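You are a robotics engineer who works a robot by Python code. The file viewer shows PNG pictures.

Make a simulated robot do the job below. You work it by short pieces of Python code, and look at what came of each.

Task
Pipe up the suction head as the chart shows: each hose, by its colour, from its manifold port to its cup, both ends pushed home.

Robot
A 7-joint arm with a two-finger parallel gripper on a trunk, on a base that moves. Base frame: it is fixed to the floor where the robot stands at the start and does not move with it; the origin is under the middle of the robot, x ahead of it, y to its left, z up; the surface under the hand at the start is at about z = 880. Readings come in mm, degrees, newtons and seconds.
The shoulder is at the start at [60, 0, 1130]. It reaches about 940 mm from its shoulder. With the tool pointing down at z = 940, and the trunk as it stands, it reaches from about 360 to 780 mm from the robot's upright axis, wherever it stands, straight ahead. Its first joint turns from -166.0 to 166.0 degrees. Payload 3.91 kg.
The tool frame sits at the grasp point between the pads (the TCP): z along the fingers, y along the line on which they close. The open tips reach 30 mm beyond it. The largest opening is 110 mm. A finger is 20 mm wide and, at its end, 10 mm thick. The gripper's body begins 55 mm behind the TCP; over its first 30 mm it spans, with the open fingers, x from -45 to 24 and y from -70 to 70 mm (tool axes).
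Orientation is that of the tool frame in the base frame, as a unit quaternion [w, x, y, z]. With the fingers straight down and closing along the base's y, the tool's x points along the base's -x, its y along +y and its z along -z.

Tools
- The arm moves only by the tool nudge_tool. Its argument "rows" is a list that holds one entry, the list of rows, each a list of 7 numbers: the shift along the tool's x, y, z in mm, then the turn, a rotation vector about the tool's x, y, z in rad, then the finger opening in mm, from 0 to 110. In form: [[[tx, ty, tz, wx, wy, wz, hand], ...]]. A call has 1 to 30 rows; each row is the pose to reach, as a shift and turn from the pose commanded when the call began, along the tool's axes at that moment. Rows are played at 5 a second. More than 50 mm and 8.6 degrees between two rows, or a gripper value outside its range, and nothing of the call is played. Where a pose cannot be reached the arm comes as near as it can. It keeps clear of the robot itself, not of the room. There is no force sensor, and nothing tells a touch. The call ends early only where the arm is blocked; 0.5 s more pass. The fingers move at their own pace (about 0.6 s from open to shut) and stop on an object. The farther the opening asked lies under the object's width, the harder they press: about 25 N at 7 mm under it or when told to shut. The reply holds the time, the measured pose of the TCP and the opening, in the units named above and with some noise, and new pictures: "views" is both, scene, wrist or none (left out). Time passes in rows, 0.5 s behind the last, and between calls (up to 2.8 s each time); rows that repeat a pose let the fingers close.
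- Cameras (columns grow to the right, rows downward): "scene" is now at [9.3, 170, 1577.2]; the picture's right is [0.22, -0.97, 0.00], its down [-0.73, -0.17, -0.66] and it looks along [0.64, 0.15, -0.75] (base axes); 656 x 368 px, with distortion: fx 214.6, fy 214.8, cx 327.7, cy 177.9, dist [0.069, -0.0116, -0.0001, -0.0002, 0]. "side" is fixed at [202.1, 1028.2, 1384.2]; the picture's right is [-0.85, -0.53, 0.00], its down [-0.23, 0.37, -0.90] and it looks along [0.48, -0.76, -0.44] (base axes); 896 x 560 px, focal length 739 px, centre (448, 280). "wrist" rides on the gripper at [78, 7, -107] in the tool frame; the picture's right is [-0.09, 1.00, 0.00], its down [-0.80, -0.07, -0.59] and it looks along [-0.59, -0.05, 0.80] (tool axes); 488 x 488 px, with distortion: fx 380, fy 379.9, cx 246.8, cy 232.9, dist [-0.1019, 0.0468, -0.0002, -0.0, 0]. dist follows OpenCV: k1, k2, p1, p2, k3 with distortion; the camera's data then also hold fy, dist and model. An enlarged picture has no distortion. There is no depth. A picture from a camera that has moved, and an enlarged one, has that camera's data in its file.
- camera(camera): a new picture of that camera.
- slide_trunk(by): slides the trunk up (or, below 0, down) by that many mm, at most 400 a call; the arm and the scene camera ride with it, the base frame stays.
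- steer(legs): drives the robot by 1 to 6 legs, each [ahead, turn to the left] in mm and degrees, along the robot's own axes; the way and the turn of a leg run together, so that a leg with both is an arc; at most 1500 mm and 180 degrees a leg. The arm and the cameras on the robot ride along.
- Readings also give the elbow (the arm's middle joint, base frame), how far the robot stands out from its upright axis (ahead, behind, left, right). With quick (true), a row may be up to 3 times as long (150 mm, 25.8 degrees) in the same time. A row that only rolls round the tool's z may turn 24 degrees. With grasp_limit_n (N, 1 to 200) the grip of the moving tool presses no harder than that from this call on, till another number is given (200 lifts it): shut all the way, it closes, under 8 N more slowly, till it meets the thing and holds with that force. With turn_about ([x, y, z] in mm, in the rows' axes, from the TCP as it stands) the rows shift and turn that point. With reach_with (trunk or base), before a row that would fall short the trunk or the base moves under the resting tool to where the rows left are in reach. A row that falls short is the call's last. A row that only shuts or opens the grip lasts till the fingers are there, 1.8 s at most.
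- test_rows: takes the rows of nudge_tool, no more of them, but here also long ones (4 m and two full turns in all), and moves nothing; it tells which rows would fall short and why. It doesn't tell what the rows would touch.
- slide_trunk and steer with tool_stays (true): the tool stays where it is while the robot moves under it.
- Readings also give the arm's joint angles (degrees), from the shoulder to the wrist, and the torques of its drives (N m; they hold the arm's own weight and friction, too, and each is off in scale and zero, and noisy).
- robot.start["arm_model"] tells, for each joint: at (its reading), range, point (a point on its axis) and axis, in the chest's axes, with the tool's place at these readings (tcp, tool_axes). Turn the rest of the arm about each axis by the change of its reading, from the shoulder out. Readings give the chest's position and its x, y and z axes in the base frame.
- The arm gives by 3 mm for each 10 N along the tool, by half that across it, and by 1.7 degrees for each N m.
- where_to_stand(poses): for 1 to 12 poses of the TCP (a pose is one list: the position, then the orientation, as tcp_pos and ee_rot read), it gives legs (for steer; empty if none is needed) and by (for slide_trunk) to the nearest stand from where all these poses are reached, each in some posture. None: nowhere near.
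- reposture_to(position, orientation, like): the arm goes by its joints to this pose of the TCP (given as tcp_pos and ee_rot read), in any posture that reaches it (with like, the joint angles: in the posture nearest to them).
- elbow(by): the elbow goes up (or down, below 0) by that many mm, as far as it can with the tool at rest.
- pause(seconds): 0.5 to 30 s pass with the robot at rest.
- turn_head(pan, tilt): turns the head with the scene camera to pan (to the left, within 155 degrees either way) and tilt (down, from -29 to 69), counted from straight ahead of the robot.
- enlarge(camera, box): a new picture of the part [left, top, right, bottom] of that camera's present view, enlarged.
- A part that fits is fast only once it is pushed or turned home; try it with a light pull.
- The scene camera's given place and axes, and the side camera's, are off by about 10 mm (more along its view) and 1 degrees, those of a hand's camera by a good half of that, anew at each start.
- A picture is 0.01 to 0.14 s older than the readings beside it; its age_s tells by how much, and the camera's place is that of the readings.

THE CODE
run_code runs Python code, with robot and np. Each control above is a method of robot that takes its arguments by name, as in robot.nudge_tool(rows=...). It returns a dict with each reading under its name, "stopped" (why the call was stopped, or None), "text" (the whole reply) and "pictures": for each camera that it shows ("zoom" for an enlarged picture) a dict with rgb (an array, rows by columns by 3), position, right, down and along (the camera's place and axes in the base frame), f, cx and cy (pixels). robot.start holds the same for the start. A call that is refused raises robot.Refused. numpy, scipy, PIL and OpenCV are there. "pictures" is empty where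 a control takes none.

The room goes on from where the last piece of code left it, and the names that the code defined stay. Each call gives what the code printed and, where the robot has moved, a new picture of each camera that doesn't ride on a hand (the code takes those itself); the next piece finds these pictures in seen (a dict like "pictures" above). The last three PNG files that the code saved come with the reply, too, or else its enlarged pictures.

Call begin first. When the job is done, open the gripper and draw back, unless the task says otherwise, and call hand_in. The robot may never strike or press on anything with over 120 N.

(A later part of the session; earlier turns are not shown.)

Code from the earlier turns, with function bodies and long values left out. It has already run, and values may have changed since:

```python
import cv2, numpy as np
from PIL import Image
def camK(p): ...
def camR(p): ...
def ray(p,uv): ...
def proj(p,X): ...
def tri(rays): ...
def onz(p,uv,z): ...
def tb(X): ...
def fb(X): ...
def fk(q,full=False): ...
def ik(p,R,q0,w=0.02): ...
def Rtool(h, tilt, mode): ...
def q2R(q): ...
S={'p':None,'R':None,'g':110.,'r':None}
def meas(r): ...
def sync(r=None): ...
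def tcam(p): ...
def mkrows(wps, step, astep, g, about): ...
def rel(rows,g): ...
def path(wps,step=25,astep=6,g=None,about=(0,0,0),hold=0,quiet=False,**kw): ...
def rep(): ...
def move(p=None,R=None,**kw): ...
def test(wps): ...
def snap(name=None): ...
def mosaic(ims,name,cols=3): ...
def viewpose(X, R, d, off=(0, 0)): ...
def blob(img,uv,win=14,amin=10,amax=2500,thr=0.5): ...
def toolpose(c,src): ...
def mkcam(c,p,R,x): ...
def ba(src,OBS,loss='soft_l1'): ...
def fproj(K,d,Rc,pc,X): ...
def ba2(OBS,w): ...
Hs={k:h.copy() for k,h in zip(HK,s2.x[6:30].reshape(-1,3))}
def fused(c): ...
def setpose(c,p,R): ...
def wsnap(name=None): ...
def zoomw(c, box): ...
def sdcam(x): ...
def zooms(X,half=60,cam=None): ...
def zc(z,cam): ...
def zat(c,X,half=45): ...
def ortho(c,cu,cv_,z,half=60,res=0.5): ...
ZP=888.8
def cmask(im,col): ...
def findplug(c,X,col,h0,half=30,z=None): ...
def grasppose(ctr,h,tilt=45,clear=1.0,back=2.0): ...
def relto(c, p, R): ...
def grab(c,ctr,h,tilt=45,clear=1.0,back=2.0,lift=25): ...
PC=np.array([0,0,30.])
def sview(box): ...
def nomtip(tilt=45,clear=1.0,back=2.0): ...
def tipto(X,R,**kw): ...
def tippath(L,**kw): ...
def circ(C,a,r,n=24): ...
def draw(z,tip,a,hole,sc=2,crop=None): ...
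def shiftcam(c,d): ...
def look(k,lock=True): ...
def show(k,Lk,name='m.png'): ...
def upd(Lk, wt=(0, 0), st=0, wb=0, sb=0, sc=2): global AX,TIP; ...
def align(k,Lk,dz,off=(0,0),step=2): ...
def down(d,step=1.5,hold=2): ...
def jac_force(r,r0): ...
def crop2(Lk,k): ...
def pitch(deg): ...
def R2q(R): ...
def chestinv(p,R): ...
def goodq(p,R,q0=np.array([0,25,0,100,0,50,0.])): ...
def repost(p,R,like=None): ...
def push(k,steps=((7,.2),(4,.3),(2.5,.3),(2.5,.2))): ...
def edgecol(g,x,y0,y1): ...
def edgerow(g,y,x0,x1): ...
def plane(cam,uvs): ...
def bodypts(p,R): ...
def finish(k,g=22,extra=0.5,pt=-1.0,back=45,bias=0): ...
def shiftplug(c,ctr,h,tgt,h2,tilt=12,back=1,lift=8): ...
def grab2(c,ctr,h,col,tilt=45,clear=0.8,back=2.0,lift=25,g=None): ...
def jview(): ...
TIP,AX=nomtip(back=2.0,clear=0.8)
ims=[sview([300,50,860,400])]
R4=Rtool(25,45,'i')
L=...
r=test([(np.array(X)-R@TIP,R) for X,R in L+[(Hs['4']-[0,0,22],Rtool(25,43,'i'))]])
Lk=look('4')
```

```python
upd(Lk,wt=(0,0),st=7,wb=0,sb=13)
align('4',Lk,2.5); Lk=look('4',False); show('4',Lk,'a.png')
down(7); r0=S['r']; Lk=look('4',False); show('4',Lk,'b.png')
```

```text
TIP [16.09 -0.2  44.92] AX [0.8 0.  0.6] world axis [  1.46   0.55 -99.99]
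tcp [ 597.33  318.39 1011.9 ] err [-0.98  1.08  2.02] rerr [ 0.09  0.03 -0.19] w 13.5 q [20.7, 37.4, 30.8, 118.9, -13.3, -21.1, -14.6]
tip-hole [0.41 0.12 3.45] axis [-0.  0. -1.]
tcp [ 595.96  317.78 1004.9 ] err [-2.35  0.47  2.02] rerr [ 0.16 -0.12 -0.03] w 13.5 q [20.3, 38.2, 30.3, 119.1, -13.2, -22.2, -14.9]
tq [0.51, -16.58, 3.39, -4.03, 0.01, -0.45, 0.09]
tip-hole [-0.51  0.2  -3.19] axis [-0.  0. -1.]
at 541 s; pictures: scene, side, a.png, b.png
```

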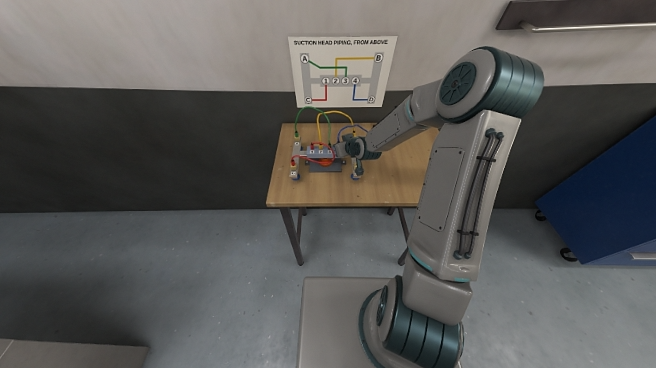

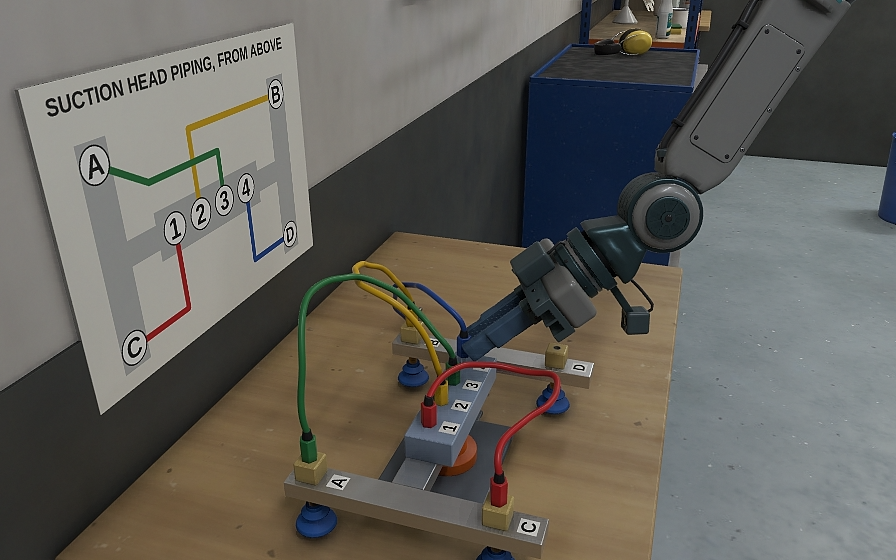

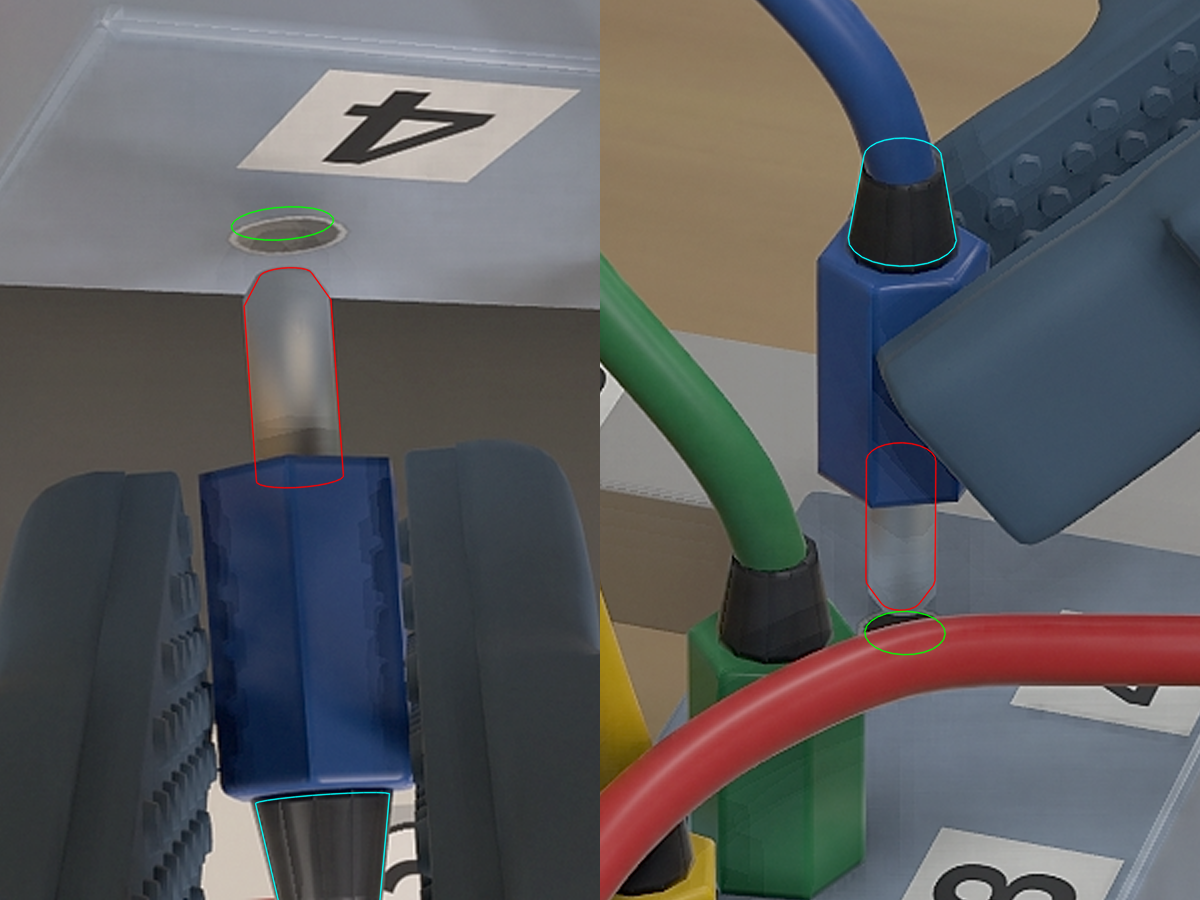

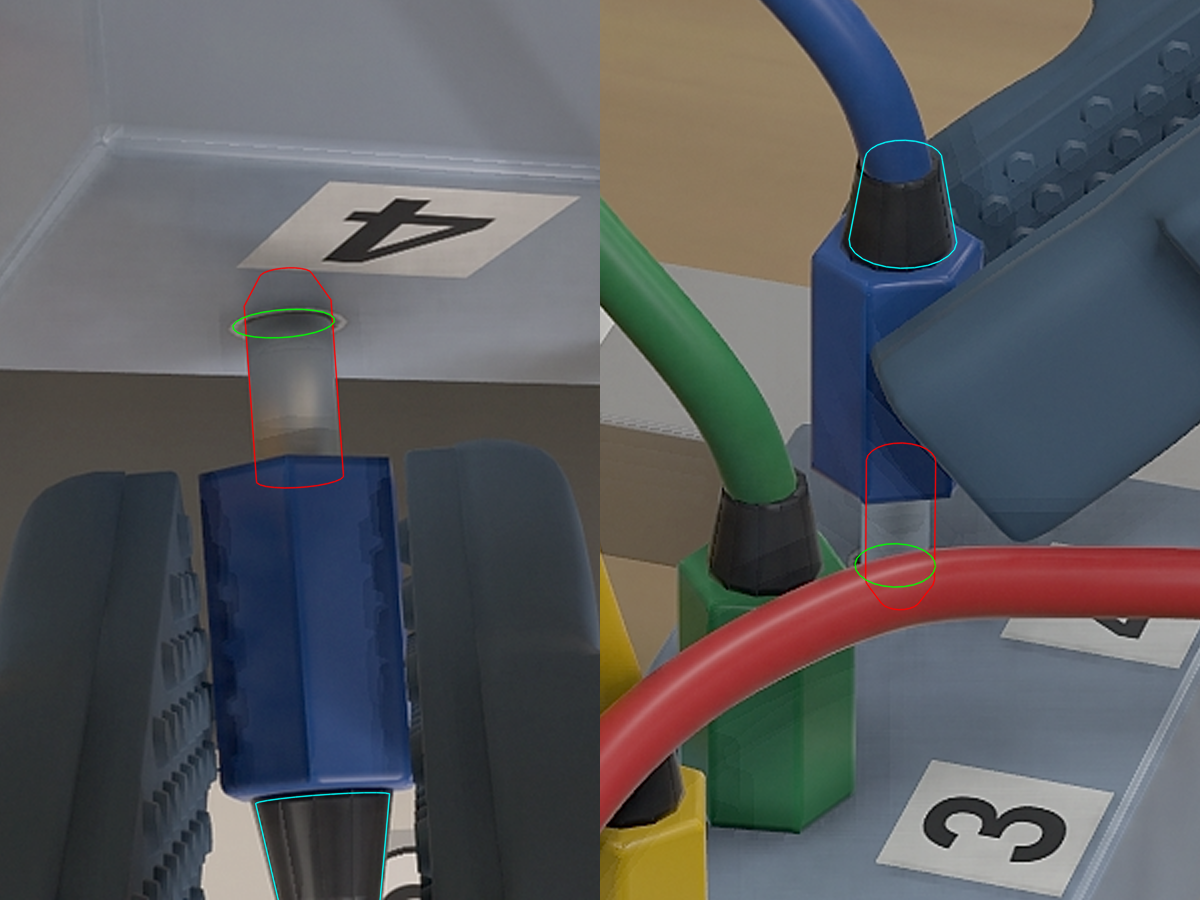

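```python
push('4')
```

```text
err [-0.98 -0.32  3.63] F [-0.48 -0.37 -3.52] depth [ 0.31  0.16 -7.95] w 13.5
err [-2.07 -1.4   5.69] F [ 0.02 -0.27 -9.54] depth [-0.17 -0.45 -9.98] w 13.5
err [-2.03  0.65  5.66] F [ 2.93  0.3  -8.18] depth [ -0.96   0.02 -13.22] w 13.5
err [-2.23  0.62  7.87] F [  2.53   0.38 -10.83] depth [ -0.27   0.46 -13.1 ] w 13.5
at 546 s; pictures: scene, side, m.png
```

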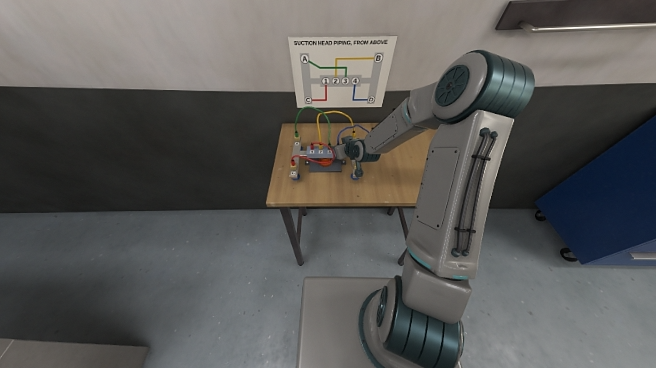

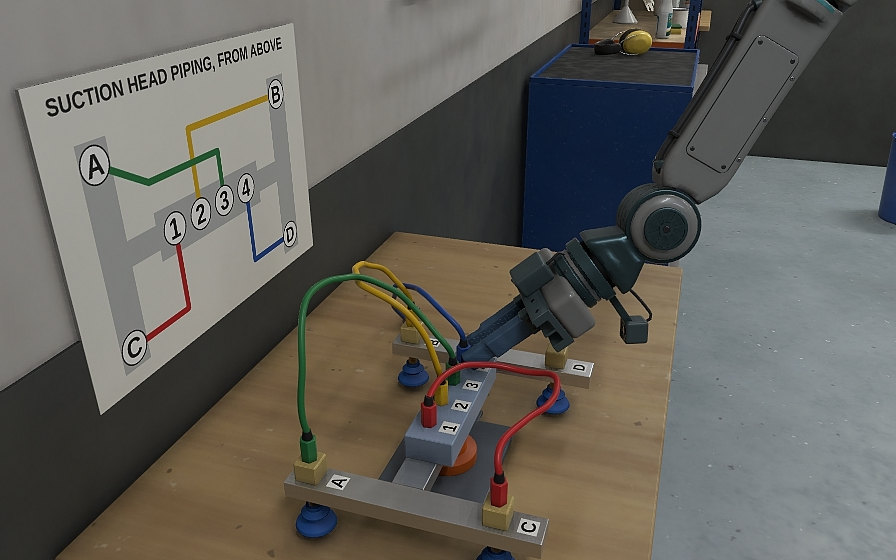

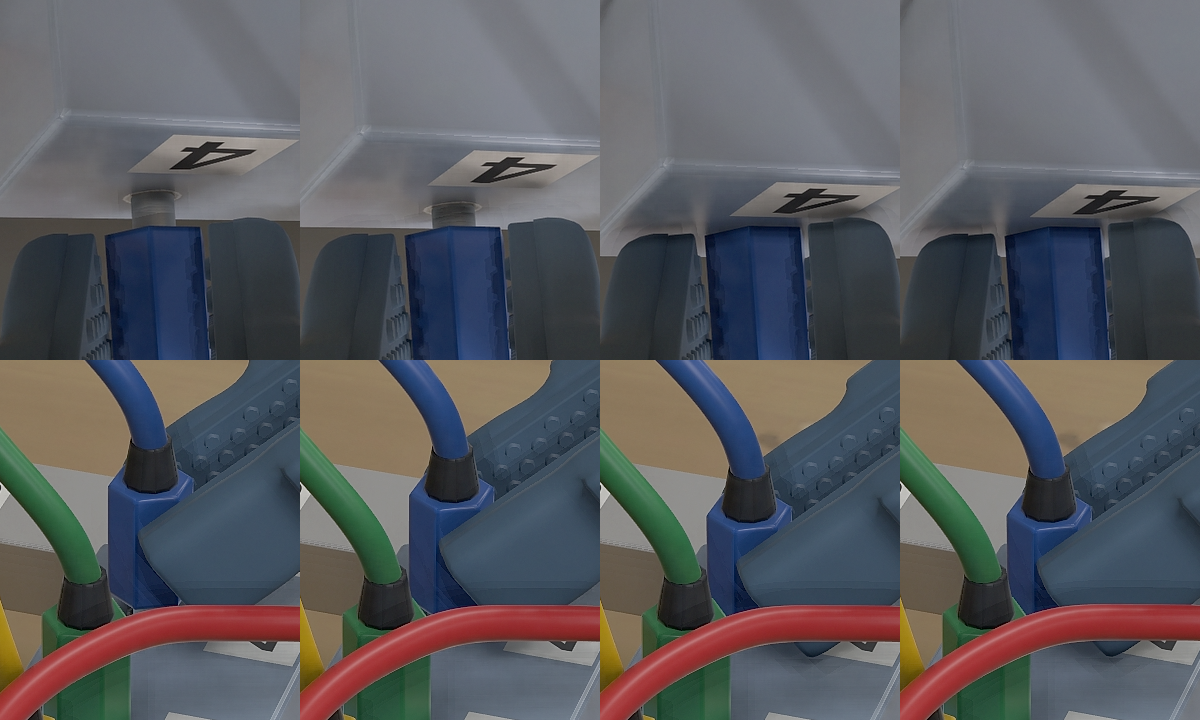

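```python
def fixedview(k): return draw(zooms(Hs[k]+[0,0,15],47),None,None,None,1,(Hs[k]+[0,0,15],(300,360)))
v0=fixedview('4')
p,R=pitch(-1.0); move(p+[0,0,6.0],R,step=2,hold=1,quiet=True)
move(g=19,hold=3,quiet=True); v1=fixedview('4')
move(S['p']+[0,0,3]+1.0*np.array([np.cos(np.radians(25)),np.sin(np.radians(25)),0]),step=2,hold=2,quiet=True)
move(g=0,hold=4); r0=S['r']
p,R=pitch(0.8); move(p-[0,0,5],R,step=1.5,hold=2); print(jac_force(S['r'],r0)); v2=fixedview('4')
finish('4',g=20,extra=0.3,bias=1.5,pt=-0.8,back=50); v3=fixedview('4')
mosaic([v0,v1,v2,v3],'s.png',4)
```

```text
tcp [597.56 318.03 996.4 ] err [-1.66  0.3   0.52] rerr [-0.05 -0.09 -0.16] w 13.2 q [19.3, 39.2, 29.3, 118.8, -12.9, -23.1, -15.5]
tcp [597.75 317.99 996.4 ] err [-1.85  0.07  5.16] rerr [ 0.07 -0.74  0.  ] w 13.2 q [19.4, 39.3, 29.3, 118.6, -13.1, -22.7, -15.5]
[ 0.11  0.11 -7.78]
pressed [-1.87 -0.02  5.26] [-0.52 -0.38 -8.97]
pulled: dz 0.09999999999990905 [-1.31  0.01 -0.04] [-0.31 -1.03  3.14]
tcp [ 564.16  303.16 1025.6 ] err [1.08 2.21 1.26] rerr [ 0.21 -0.12  0.11] w 20.4 q [25.9, 33.0, 33.7, 125.5, -16.5, -22.7, -12.3]
at 558 s; pictures: scene, side, m.png, s.png
```

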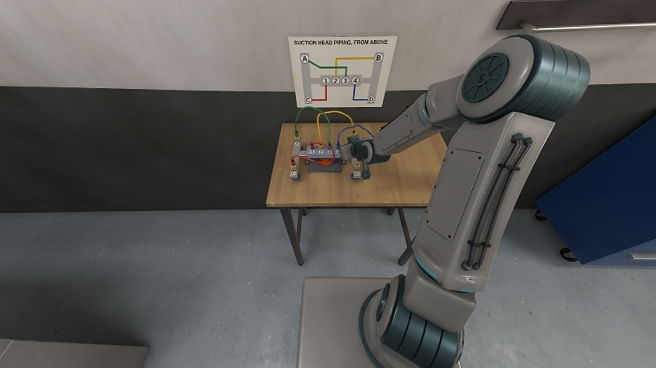

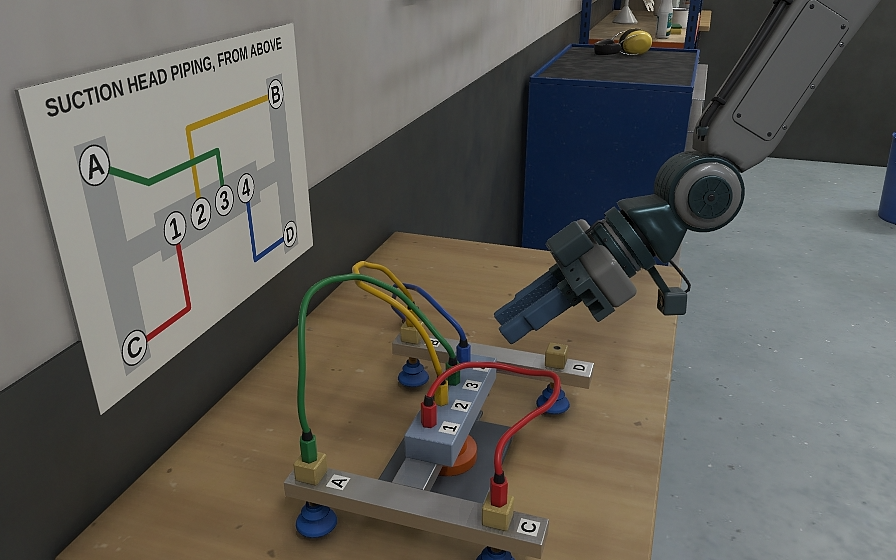

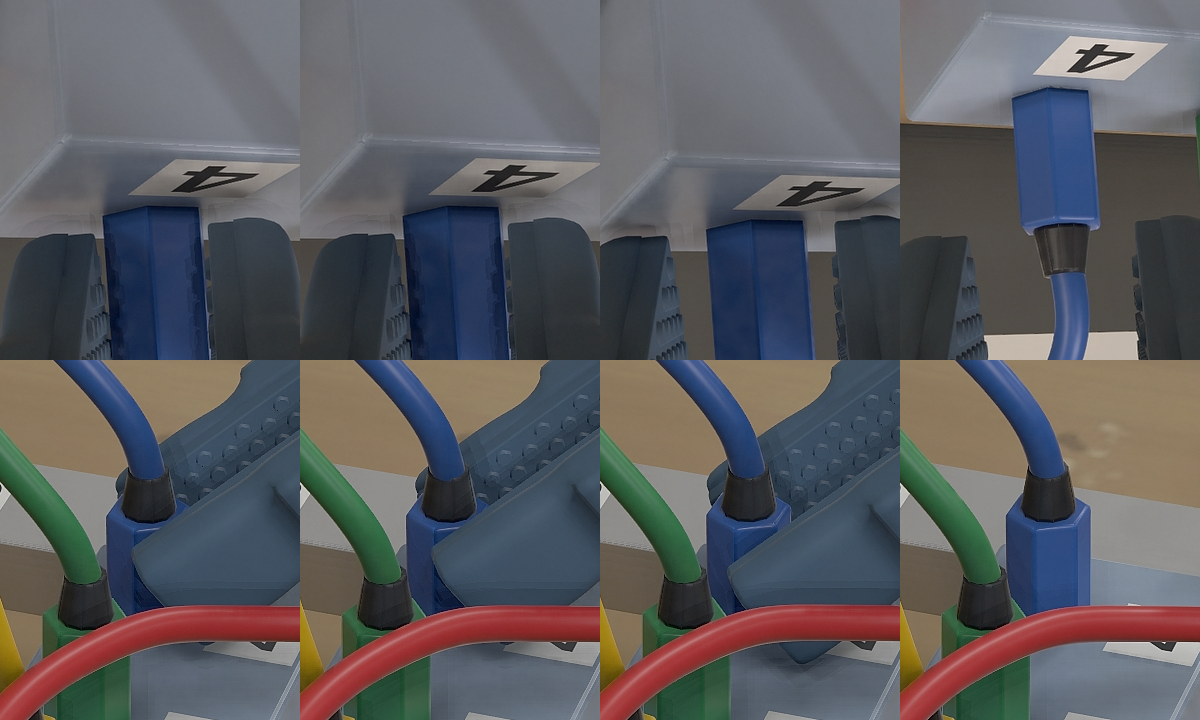

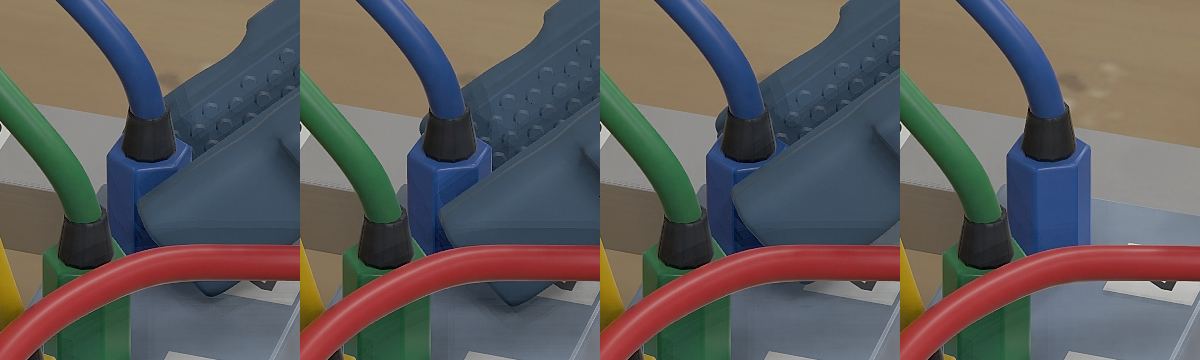

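```python
move(S['p']+[-20,-30,150],step=25)
repost([560,70,1160],Rtool(240,15,'g'))
r=robot.steer(legs=[[170,0]]); print(r['stopped'],tb(r['chest position'])); sync(); rep()
c=wsnap('w.png'); Image.fromarray(robot.enlarge(camera='scene',box=[300,130,440,220])['pictures']['zoom']['rgb']).save('s.png')
```

```text
tcp [ 541.9   271.66 1175.7 ] err [-1.17  0.71  1.36] rerr [-0.05 -0.09 -0.16] w 20.4 q [65.2, 23.0, 75.0, 123.0, -30.1, 1.2, 2.3]
like [ 12.  33.   4.  75. -17.  78. -65.] 0.010256373622013471
None
tcp [ 559.1    70.54 1159.5 ] err [-0.9   0.54 -0.5 ] rerr [ 0.21 -0.29 -0.03] w 20.4 q [12.3, 32.7, 4.2, 75.3, -16.5, 77.9, -64.9]
None [ 122.27  217.98 1129.5 ]
tcp [ 728.32   67.8  1159.8 ] err [0. 0. 0.] rerr [0. 0. 0.] w 20.4 q [12.3, 33.0, 4.3, 74.9, -16.5, 78.2, -64.9]
at 564 s; pictures: scene, side, w.png, s.png
```

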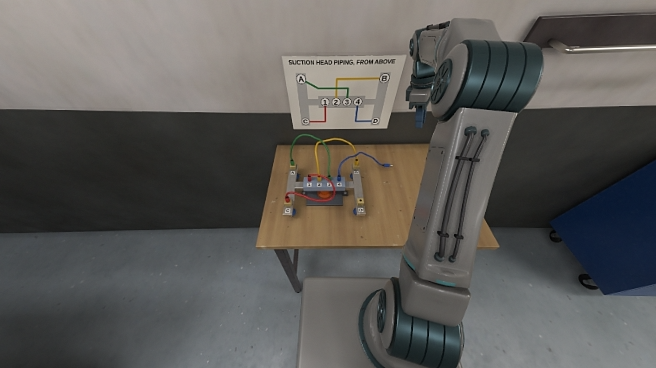

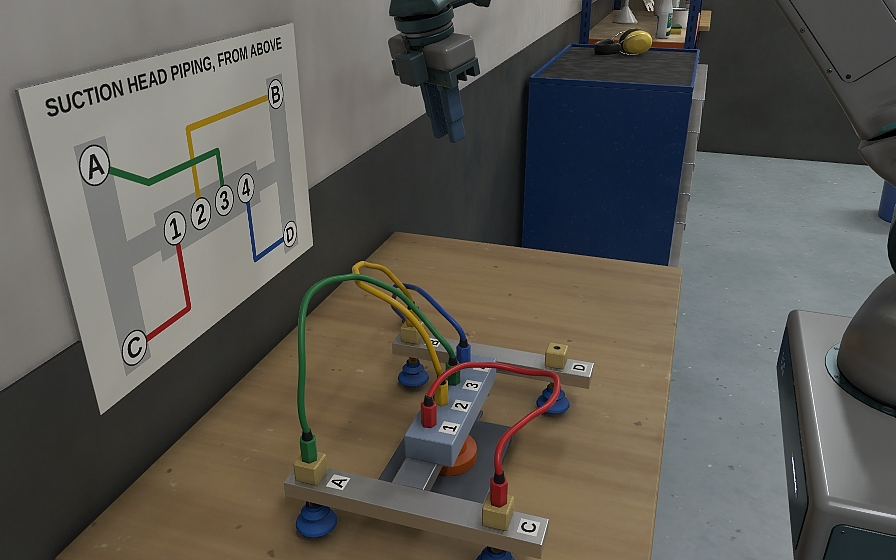

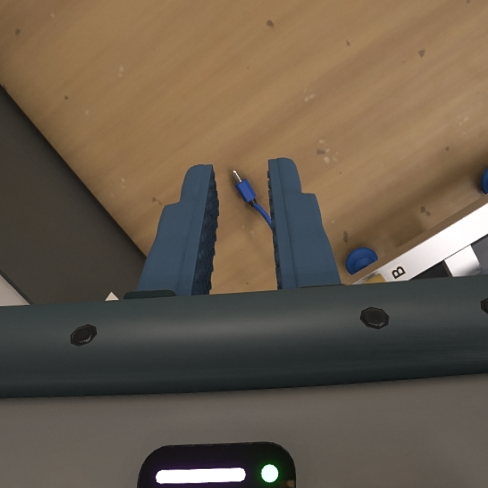

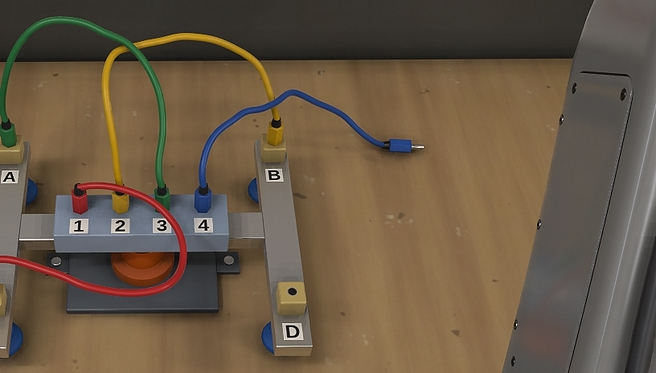

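```python
X=onz(c,(245,189),ZP); print(X)
p,R=grasppose(X,263,tilt=10)
path([(p+[0,-15,130],R),(p+[0,0,45],R)],step=20,g=30,hold=2)
c=wsnap(); z=zat(c,X,70); ctr,h,im=findplug(z,X,'b',265)
mosaic([c['rgb'],z['rgb'],im],'m.png')
```

```text
[765.12 110.72 888.8 ]
tcp [765.11 116.47 958.6 ] err [-0.75 -0.26 -0.98] rerr [0.03 0.12 0.09] w 30.2 q [11.2, 47.4, 8.6, 83.9, -21.1, 51.3, -75.5]
plug [765.69 112.2  888.8 ] h 265.1 size 23.587416 14.023454
at 567 s; pictures: scene, side, m.png
```

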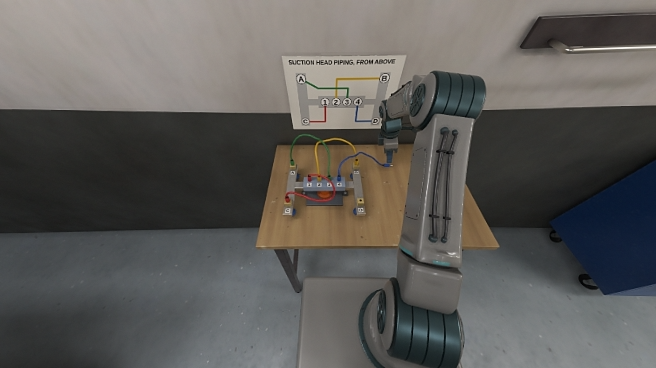

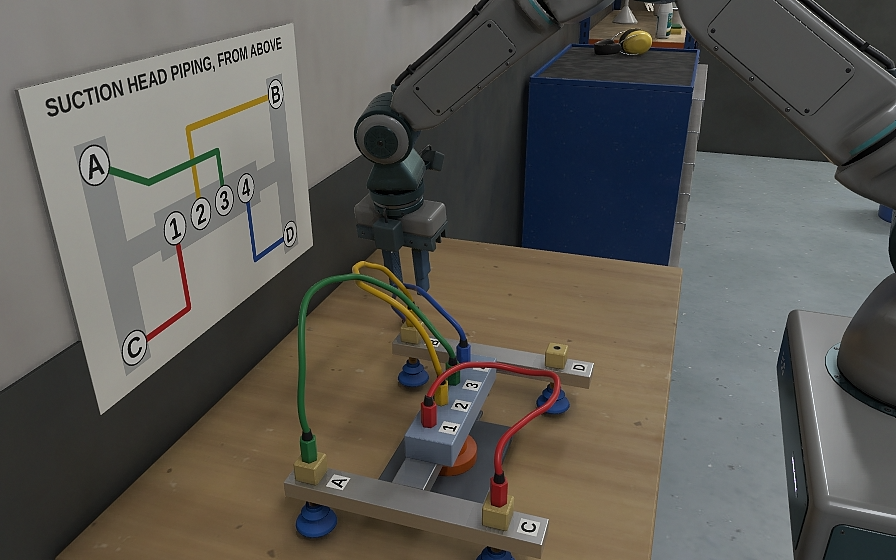

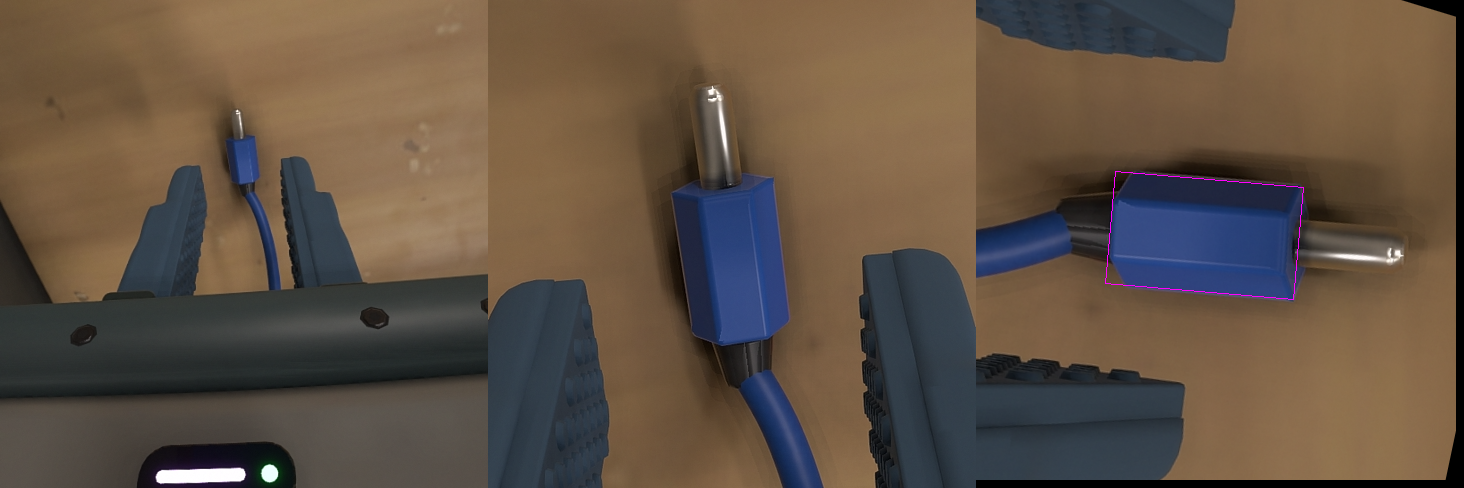

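```python
tgt=np.array([565,85,ZP])
shiftplug(c,ctr,h,tgt,208,tilt=10)
move(S['p']+[10,5,40],step=15,hold=2)
c=wsnap(); Image.fromarray(c['rgb']).save('w.png')
```

```text
tcp [766.52 117.69 914.7 ] err [-0.04 -0.16 -0.91] rerr [ 0.13 -0.2   0.06] w 30.2 q [10.7, 51.1, 8.0, 84.8, -22.7, 46.1, -75.4]
[0.64, -24.09, 1.44, -6.35, -0.1, 0.09, 0.04]
tcp [766.64 117.76 914.6 ] err [ 0.08 -0.09 -1.01] rerr [ 0.13 -0.2   0.06] w 13.6 q [10.7, 51.1, 8.0, 84.8, -22.7, 46.1, -75.4]
tcp [767.25 117.72 923.2 ] err [ 0.69 -0.12 -0.41] rerr [ 0.13 -0.2   0.06] w 13.6 q [10.8, 50.4, 8.2, 84.7, -22.5, 46.9, -75.6]
tcp [569.51  86.3  955.8 ] err [-0.39 -1.69  0.19] rerr [ 0.1  -0.16  0.27] w 29.6 q [11.1, 30.2, -4.2, 119.2, -7.7, 38.0, -37.4]
tcp [580.03  91.88 996.6 ] err [ 0.13 -1.11  0.99] rerr [-0.02 -0.07  0.28] w 29.6 q [10.5, 26.3, -3.7, 116.6, -7.2, 44.6, -37.3]
at 581 s; pictures: scene, side, m.png, w.png
```

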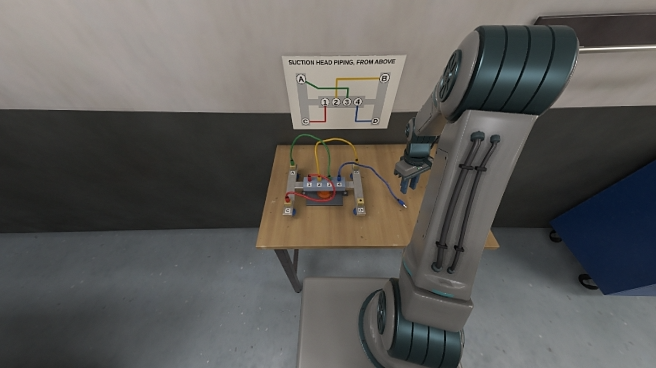

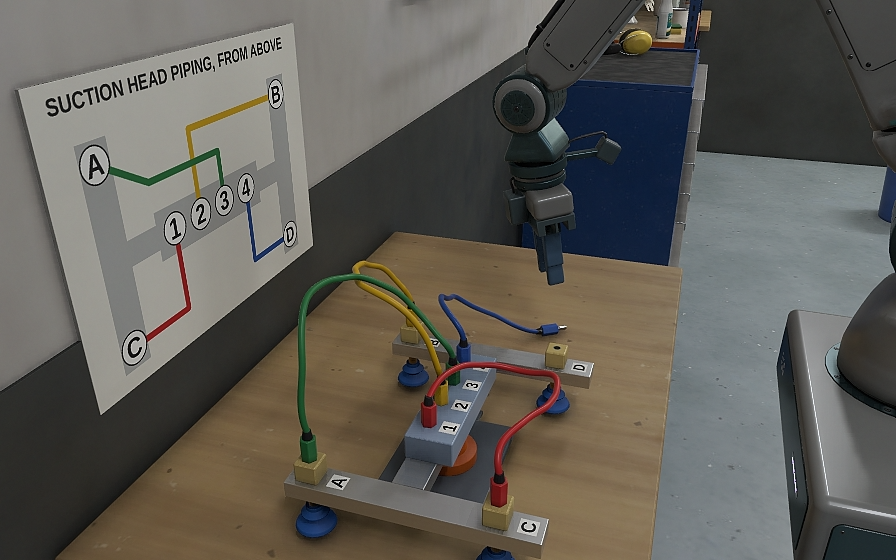

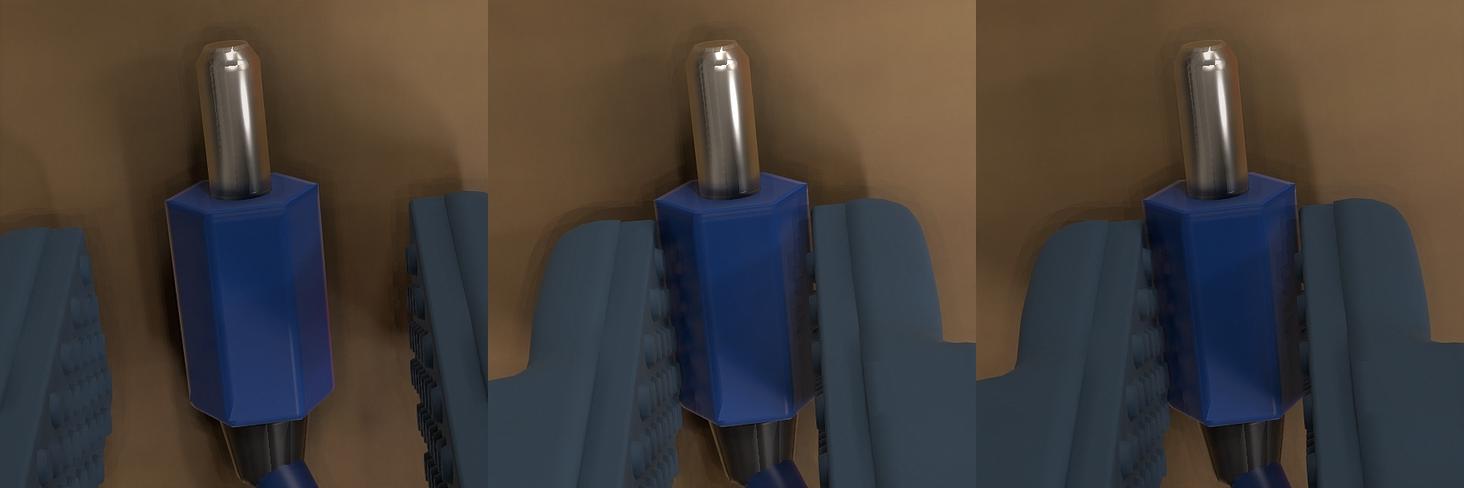

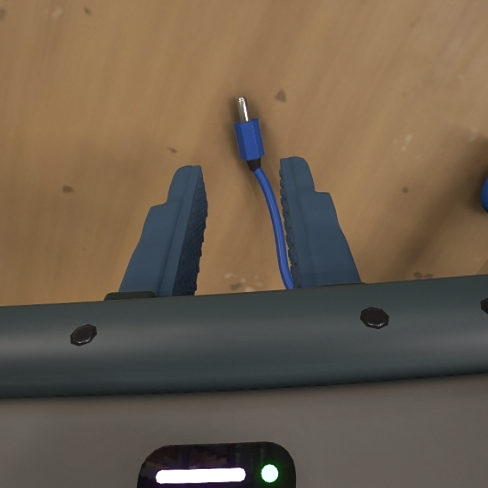

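```python
X=onz(c,(248,139),ZP); print(X)
z=zat(c,X,60); ctr,h,im=findplug(z,X,'b',212)
p,R=grasppose(ctr,h); W=[(p+[0,0,70],Rtool(h,30,'g')),(p+[0,0,32],R)]; test(W+[(p,R)])
path(W,step=15,astep=5,g=26,hold=2,about=PC)
c=wsnap(); z=zat(c,ctr,70); ctr,h,im=findplug(z,ctr,'b',h)
G=grab2(c,ctr,h,'b',back=3.0,clear=0.5); TIP,AX=nomtip(back=2.0,clear=0.8)
```

```text
[574.14  90.24 888.8 ]
plug [574.24  91.27 888.8 ] h 214.4 size 22.927315 14.182294
every row is in reach
tcp [590.89 101.99 943.8 ] err [ 0.73 -0.18  0.22] rerr [ 0.04 -0.15  0.1 ] w 25.8 q [-3.8, 47.7, -9.2, 99.4, -21.2, 71.1, -25.8]
plug [574.61  90.71 888.8 ] h 214.2 size 22.874619 14.091275
plug [573.57  91.26 888.8 ] h 214.6 size 22.419994 12.386928
corr [-0.8   0.56 -2.09]
tcp [591.76 101.79 910.  ] err [ 1.73 -0.76 -0.68] rerr [ 0.16  0.01 -0.01] w 25.8 q [-3.6, 51.8, -8.9, 98.1, -21.1, 68.9, -24.9]
tcp [590.11 102.17 935.1 ] err [ 0.07 -0.37 -0.58] rerr [ 0.18 -0.09  0.  ] w 13.8 q [-3.7, 48.9, -9.0, 98.9, -21.2, 71.0, -25.7]
at 590 s; pictures: scene, side, m.png
```

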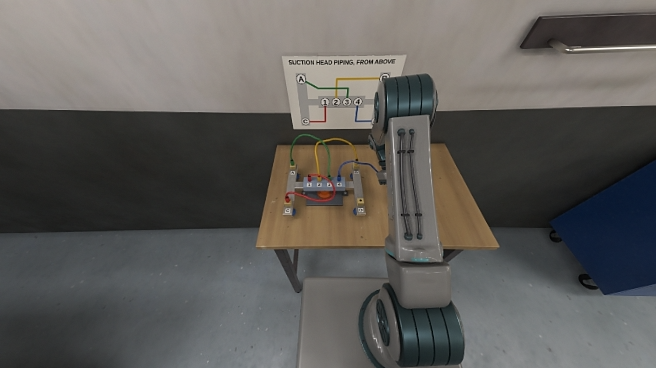

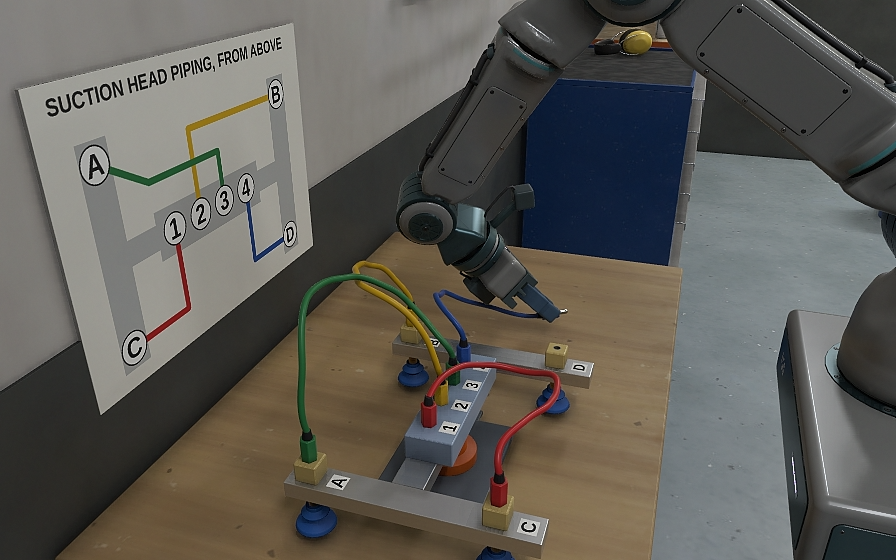

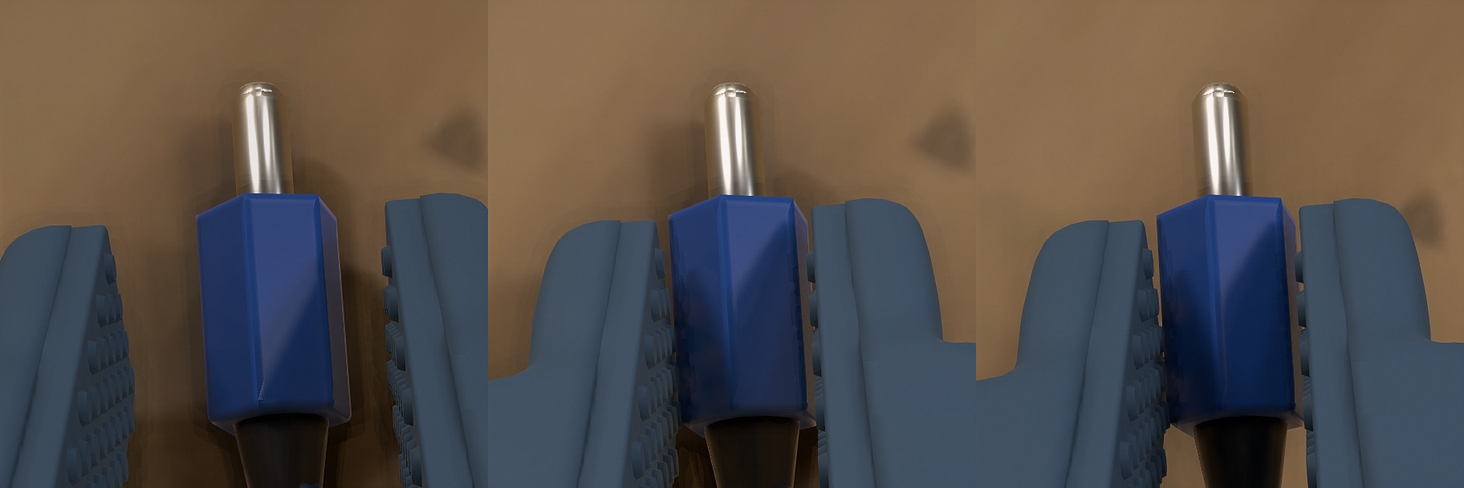

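```python
assert G is not None and 12<S['r']['gripper_width']<14.8
tippath([([550,95,950],Rtool(212,30,'g')),([545,130,995],Rtool(205,0,'g'))],step=15,astep=5,hold=1)
r=robot.steer(legs=[[-220,0]],tool_stays=True); print(r['stopped'],tb(r['chest position'])); sync(); rep()
RD=Rtool(8,45,'i')
L=[([530,195,1000],Rtool(15,35,'i')),(Hs['D']+[0,0,28],RD),(Hs['D']+[0,0,9],RD)]
r=test([(np.array(X)-R@TIP,R) for X,R in L+[(Hs['D']-[0,0,22],RD)]])
if r['text'].startswith('every row'):
    tippath(L[:2],step=10,astep=4,hold=1); tippath(L[2:],step=6,hold=3)
    Lk=look('D'); show('D',Lk); Image.fromarray(Lk[0]['rgb']).save('w.png')
```

```text
tcp [ 559.67  135.68 1042.6 ] err [ 0.76 -0.8   0.32] rerr [ 0.1   0.13 -0.08] w 13.8 q [10.1, 14.3, -1.6, 125.1, 0.7, 40.7, -37.7]
None [ -98.12  220.93 1129.2 ]
tcp [ 560.95  135.49 1041.8 ] err [0. 0. 0.] rerr [0. 0. 0.] w 13.8 q [7.0, 41.8, -0.5, 78.0, 0.4, 60.3, -33.3]
every row is in reach
tcp [ 512.17  254.92 1034.8 ] err [-2.17  0.6   0.27] rerr [-0.01 -0.24  0.09] w 13.8 q [24.5, 28.3, 32.3, 124.1, 27.7, -15.9, -40.3]
tcp [ 513.09  253.58 1016.4 ] err [-1.25 -0.74  0.87] rerr [-0.01 -0.2   0.07] w 13.8 q [25.1, 31.4, 32.9, 124.4, 25.7, -18.8, -39.7]
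hole lock shift [-0.28 -0.01 -0.54]
tip-hole [-0.7  -0.46  9.45] axis [ 0. -0. -1.]
at 603 s; pictures: scene, side, m.png, w.png
```

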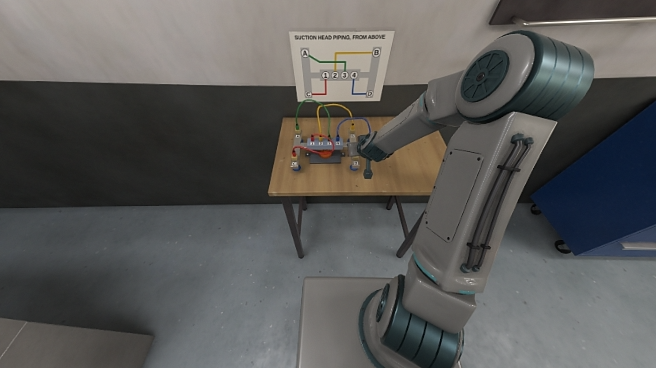

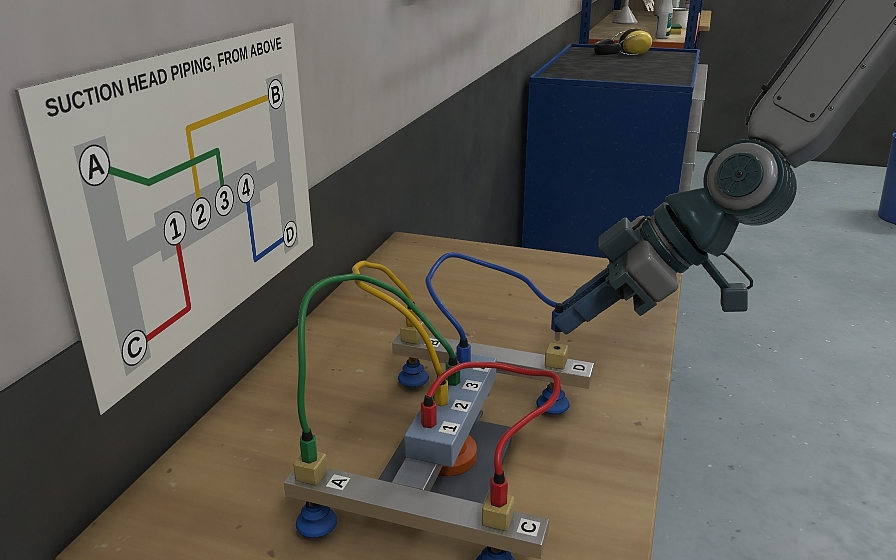

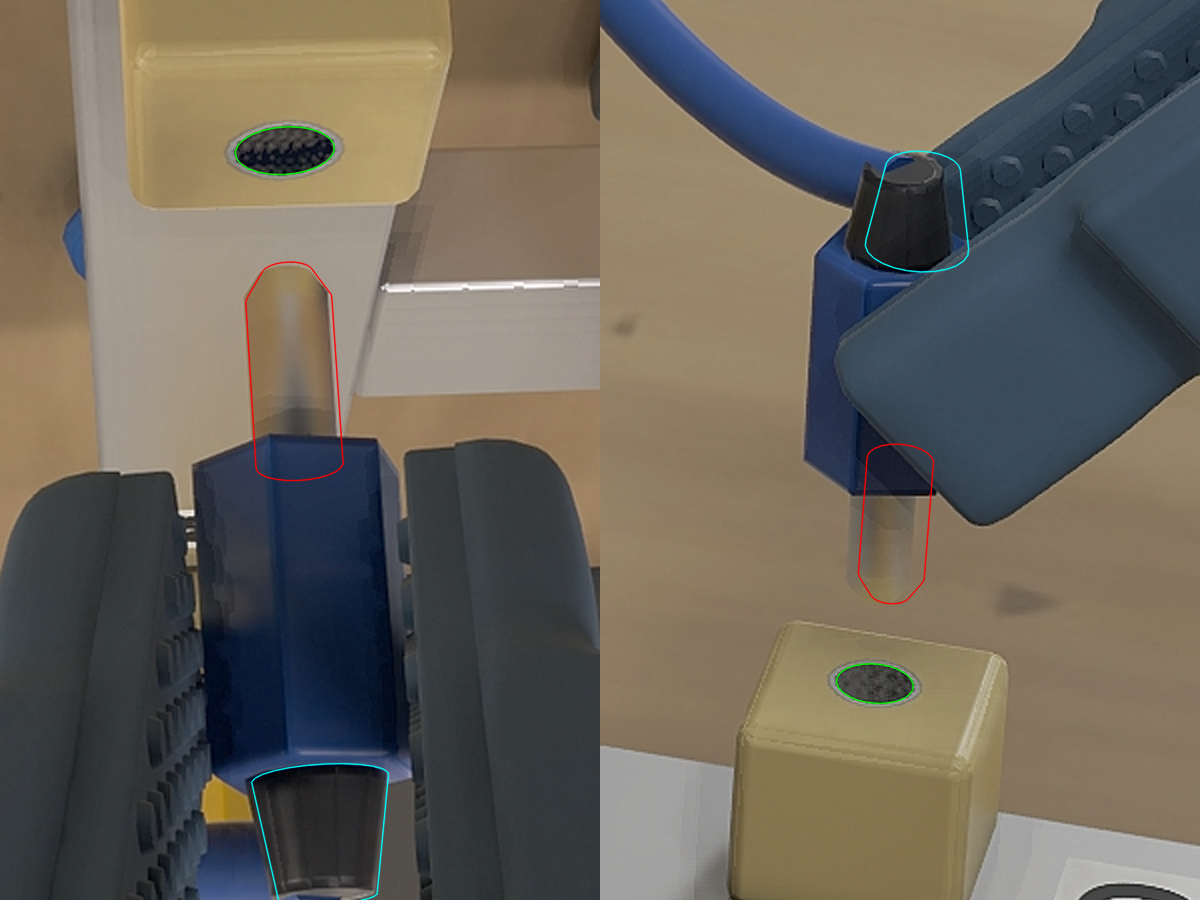

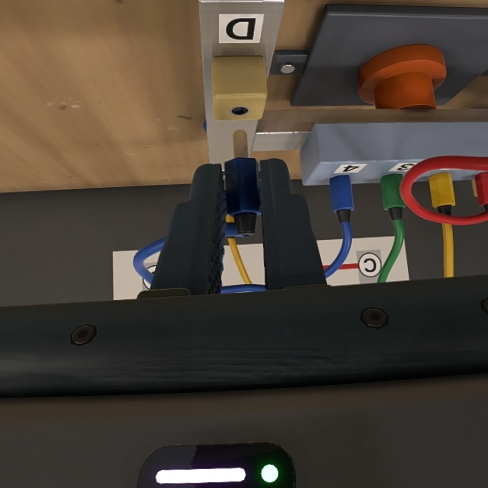

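```python
upd(Lk,wt=(-2.5,2),st=-13,wb=-3,sb=-19)
align('D',Lk,2.5); Lk=look('D',False); show('D',Lk,'a.png')
down(7); r0=S['r']; Lk=look('D',False); show('D',Lk,'b.png')
```

```text
TIP [14.81 -0.24 48.35] AX [0.72 0.   0.7 ] world axis [  -0.92   -0.08 -100.  ]
tcp [ 512.59  254.52 1009.4 ] err [-0.89 -0.3   0.66] rerr [-0.08 -0.18  0.08] w 13.8 q [25.3, 32.7, 33.4, 124.8, 24.6, -20.8, -39.2]
tip-hole [0.23 0.05 2.53] axis [-0. -0. -1.]
tcp [ 512.94  253.82 1002.8 ] err [-0.53 -1.    1.06] rerr [-0.05 -0.54 -0.03] w 13.8 q [26.6, 34.3, 35.0, 125.0, 24.7, -22.8, -40.6]
tq [0.47, -14.33, 3.41, -3.02, -0.01, 0.17, 0.07]
tip-hole [ 1.05 -0.2  -3.92] axis [ 0. -0. -1.]
at 606 s; pictures: scene, side, a.png, b.png
```

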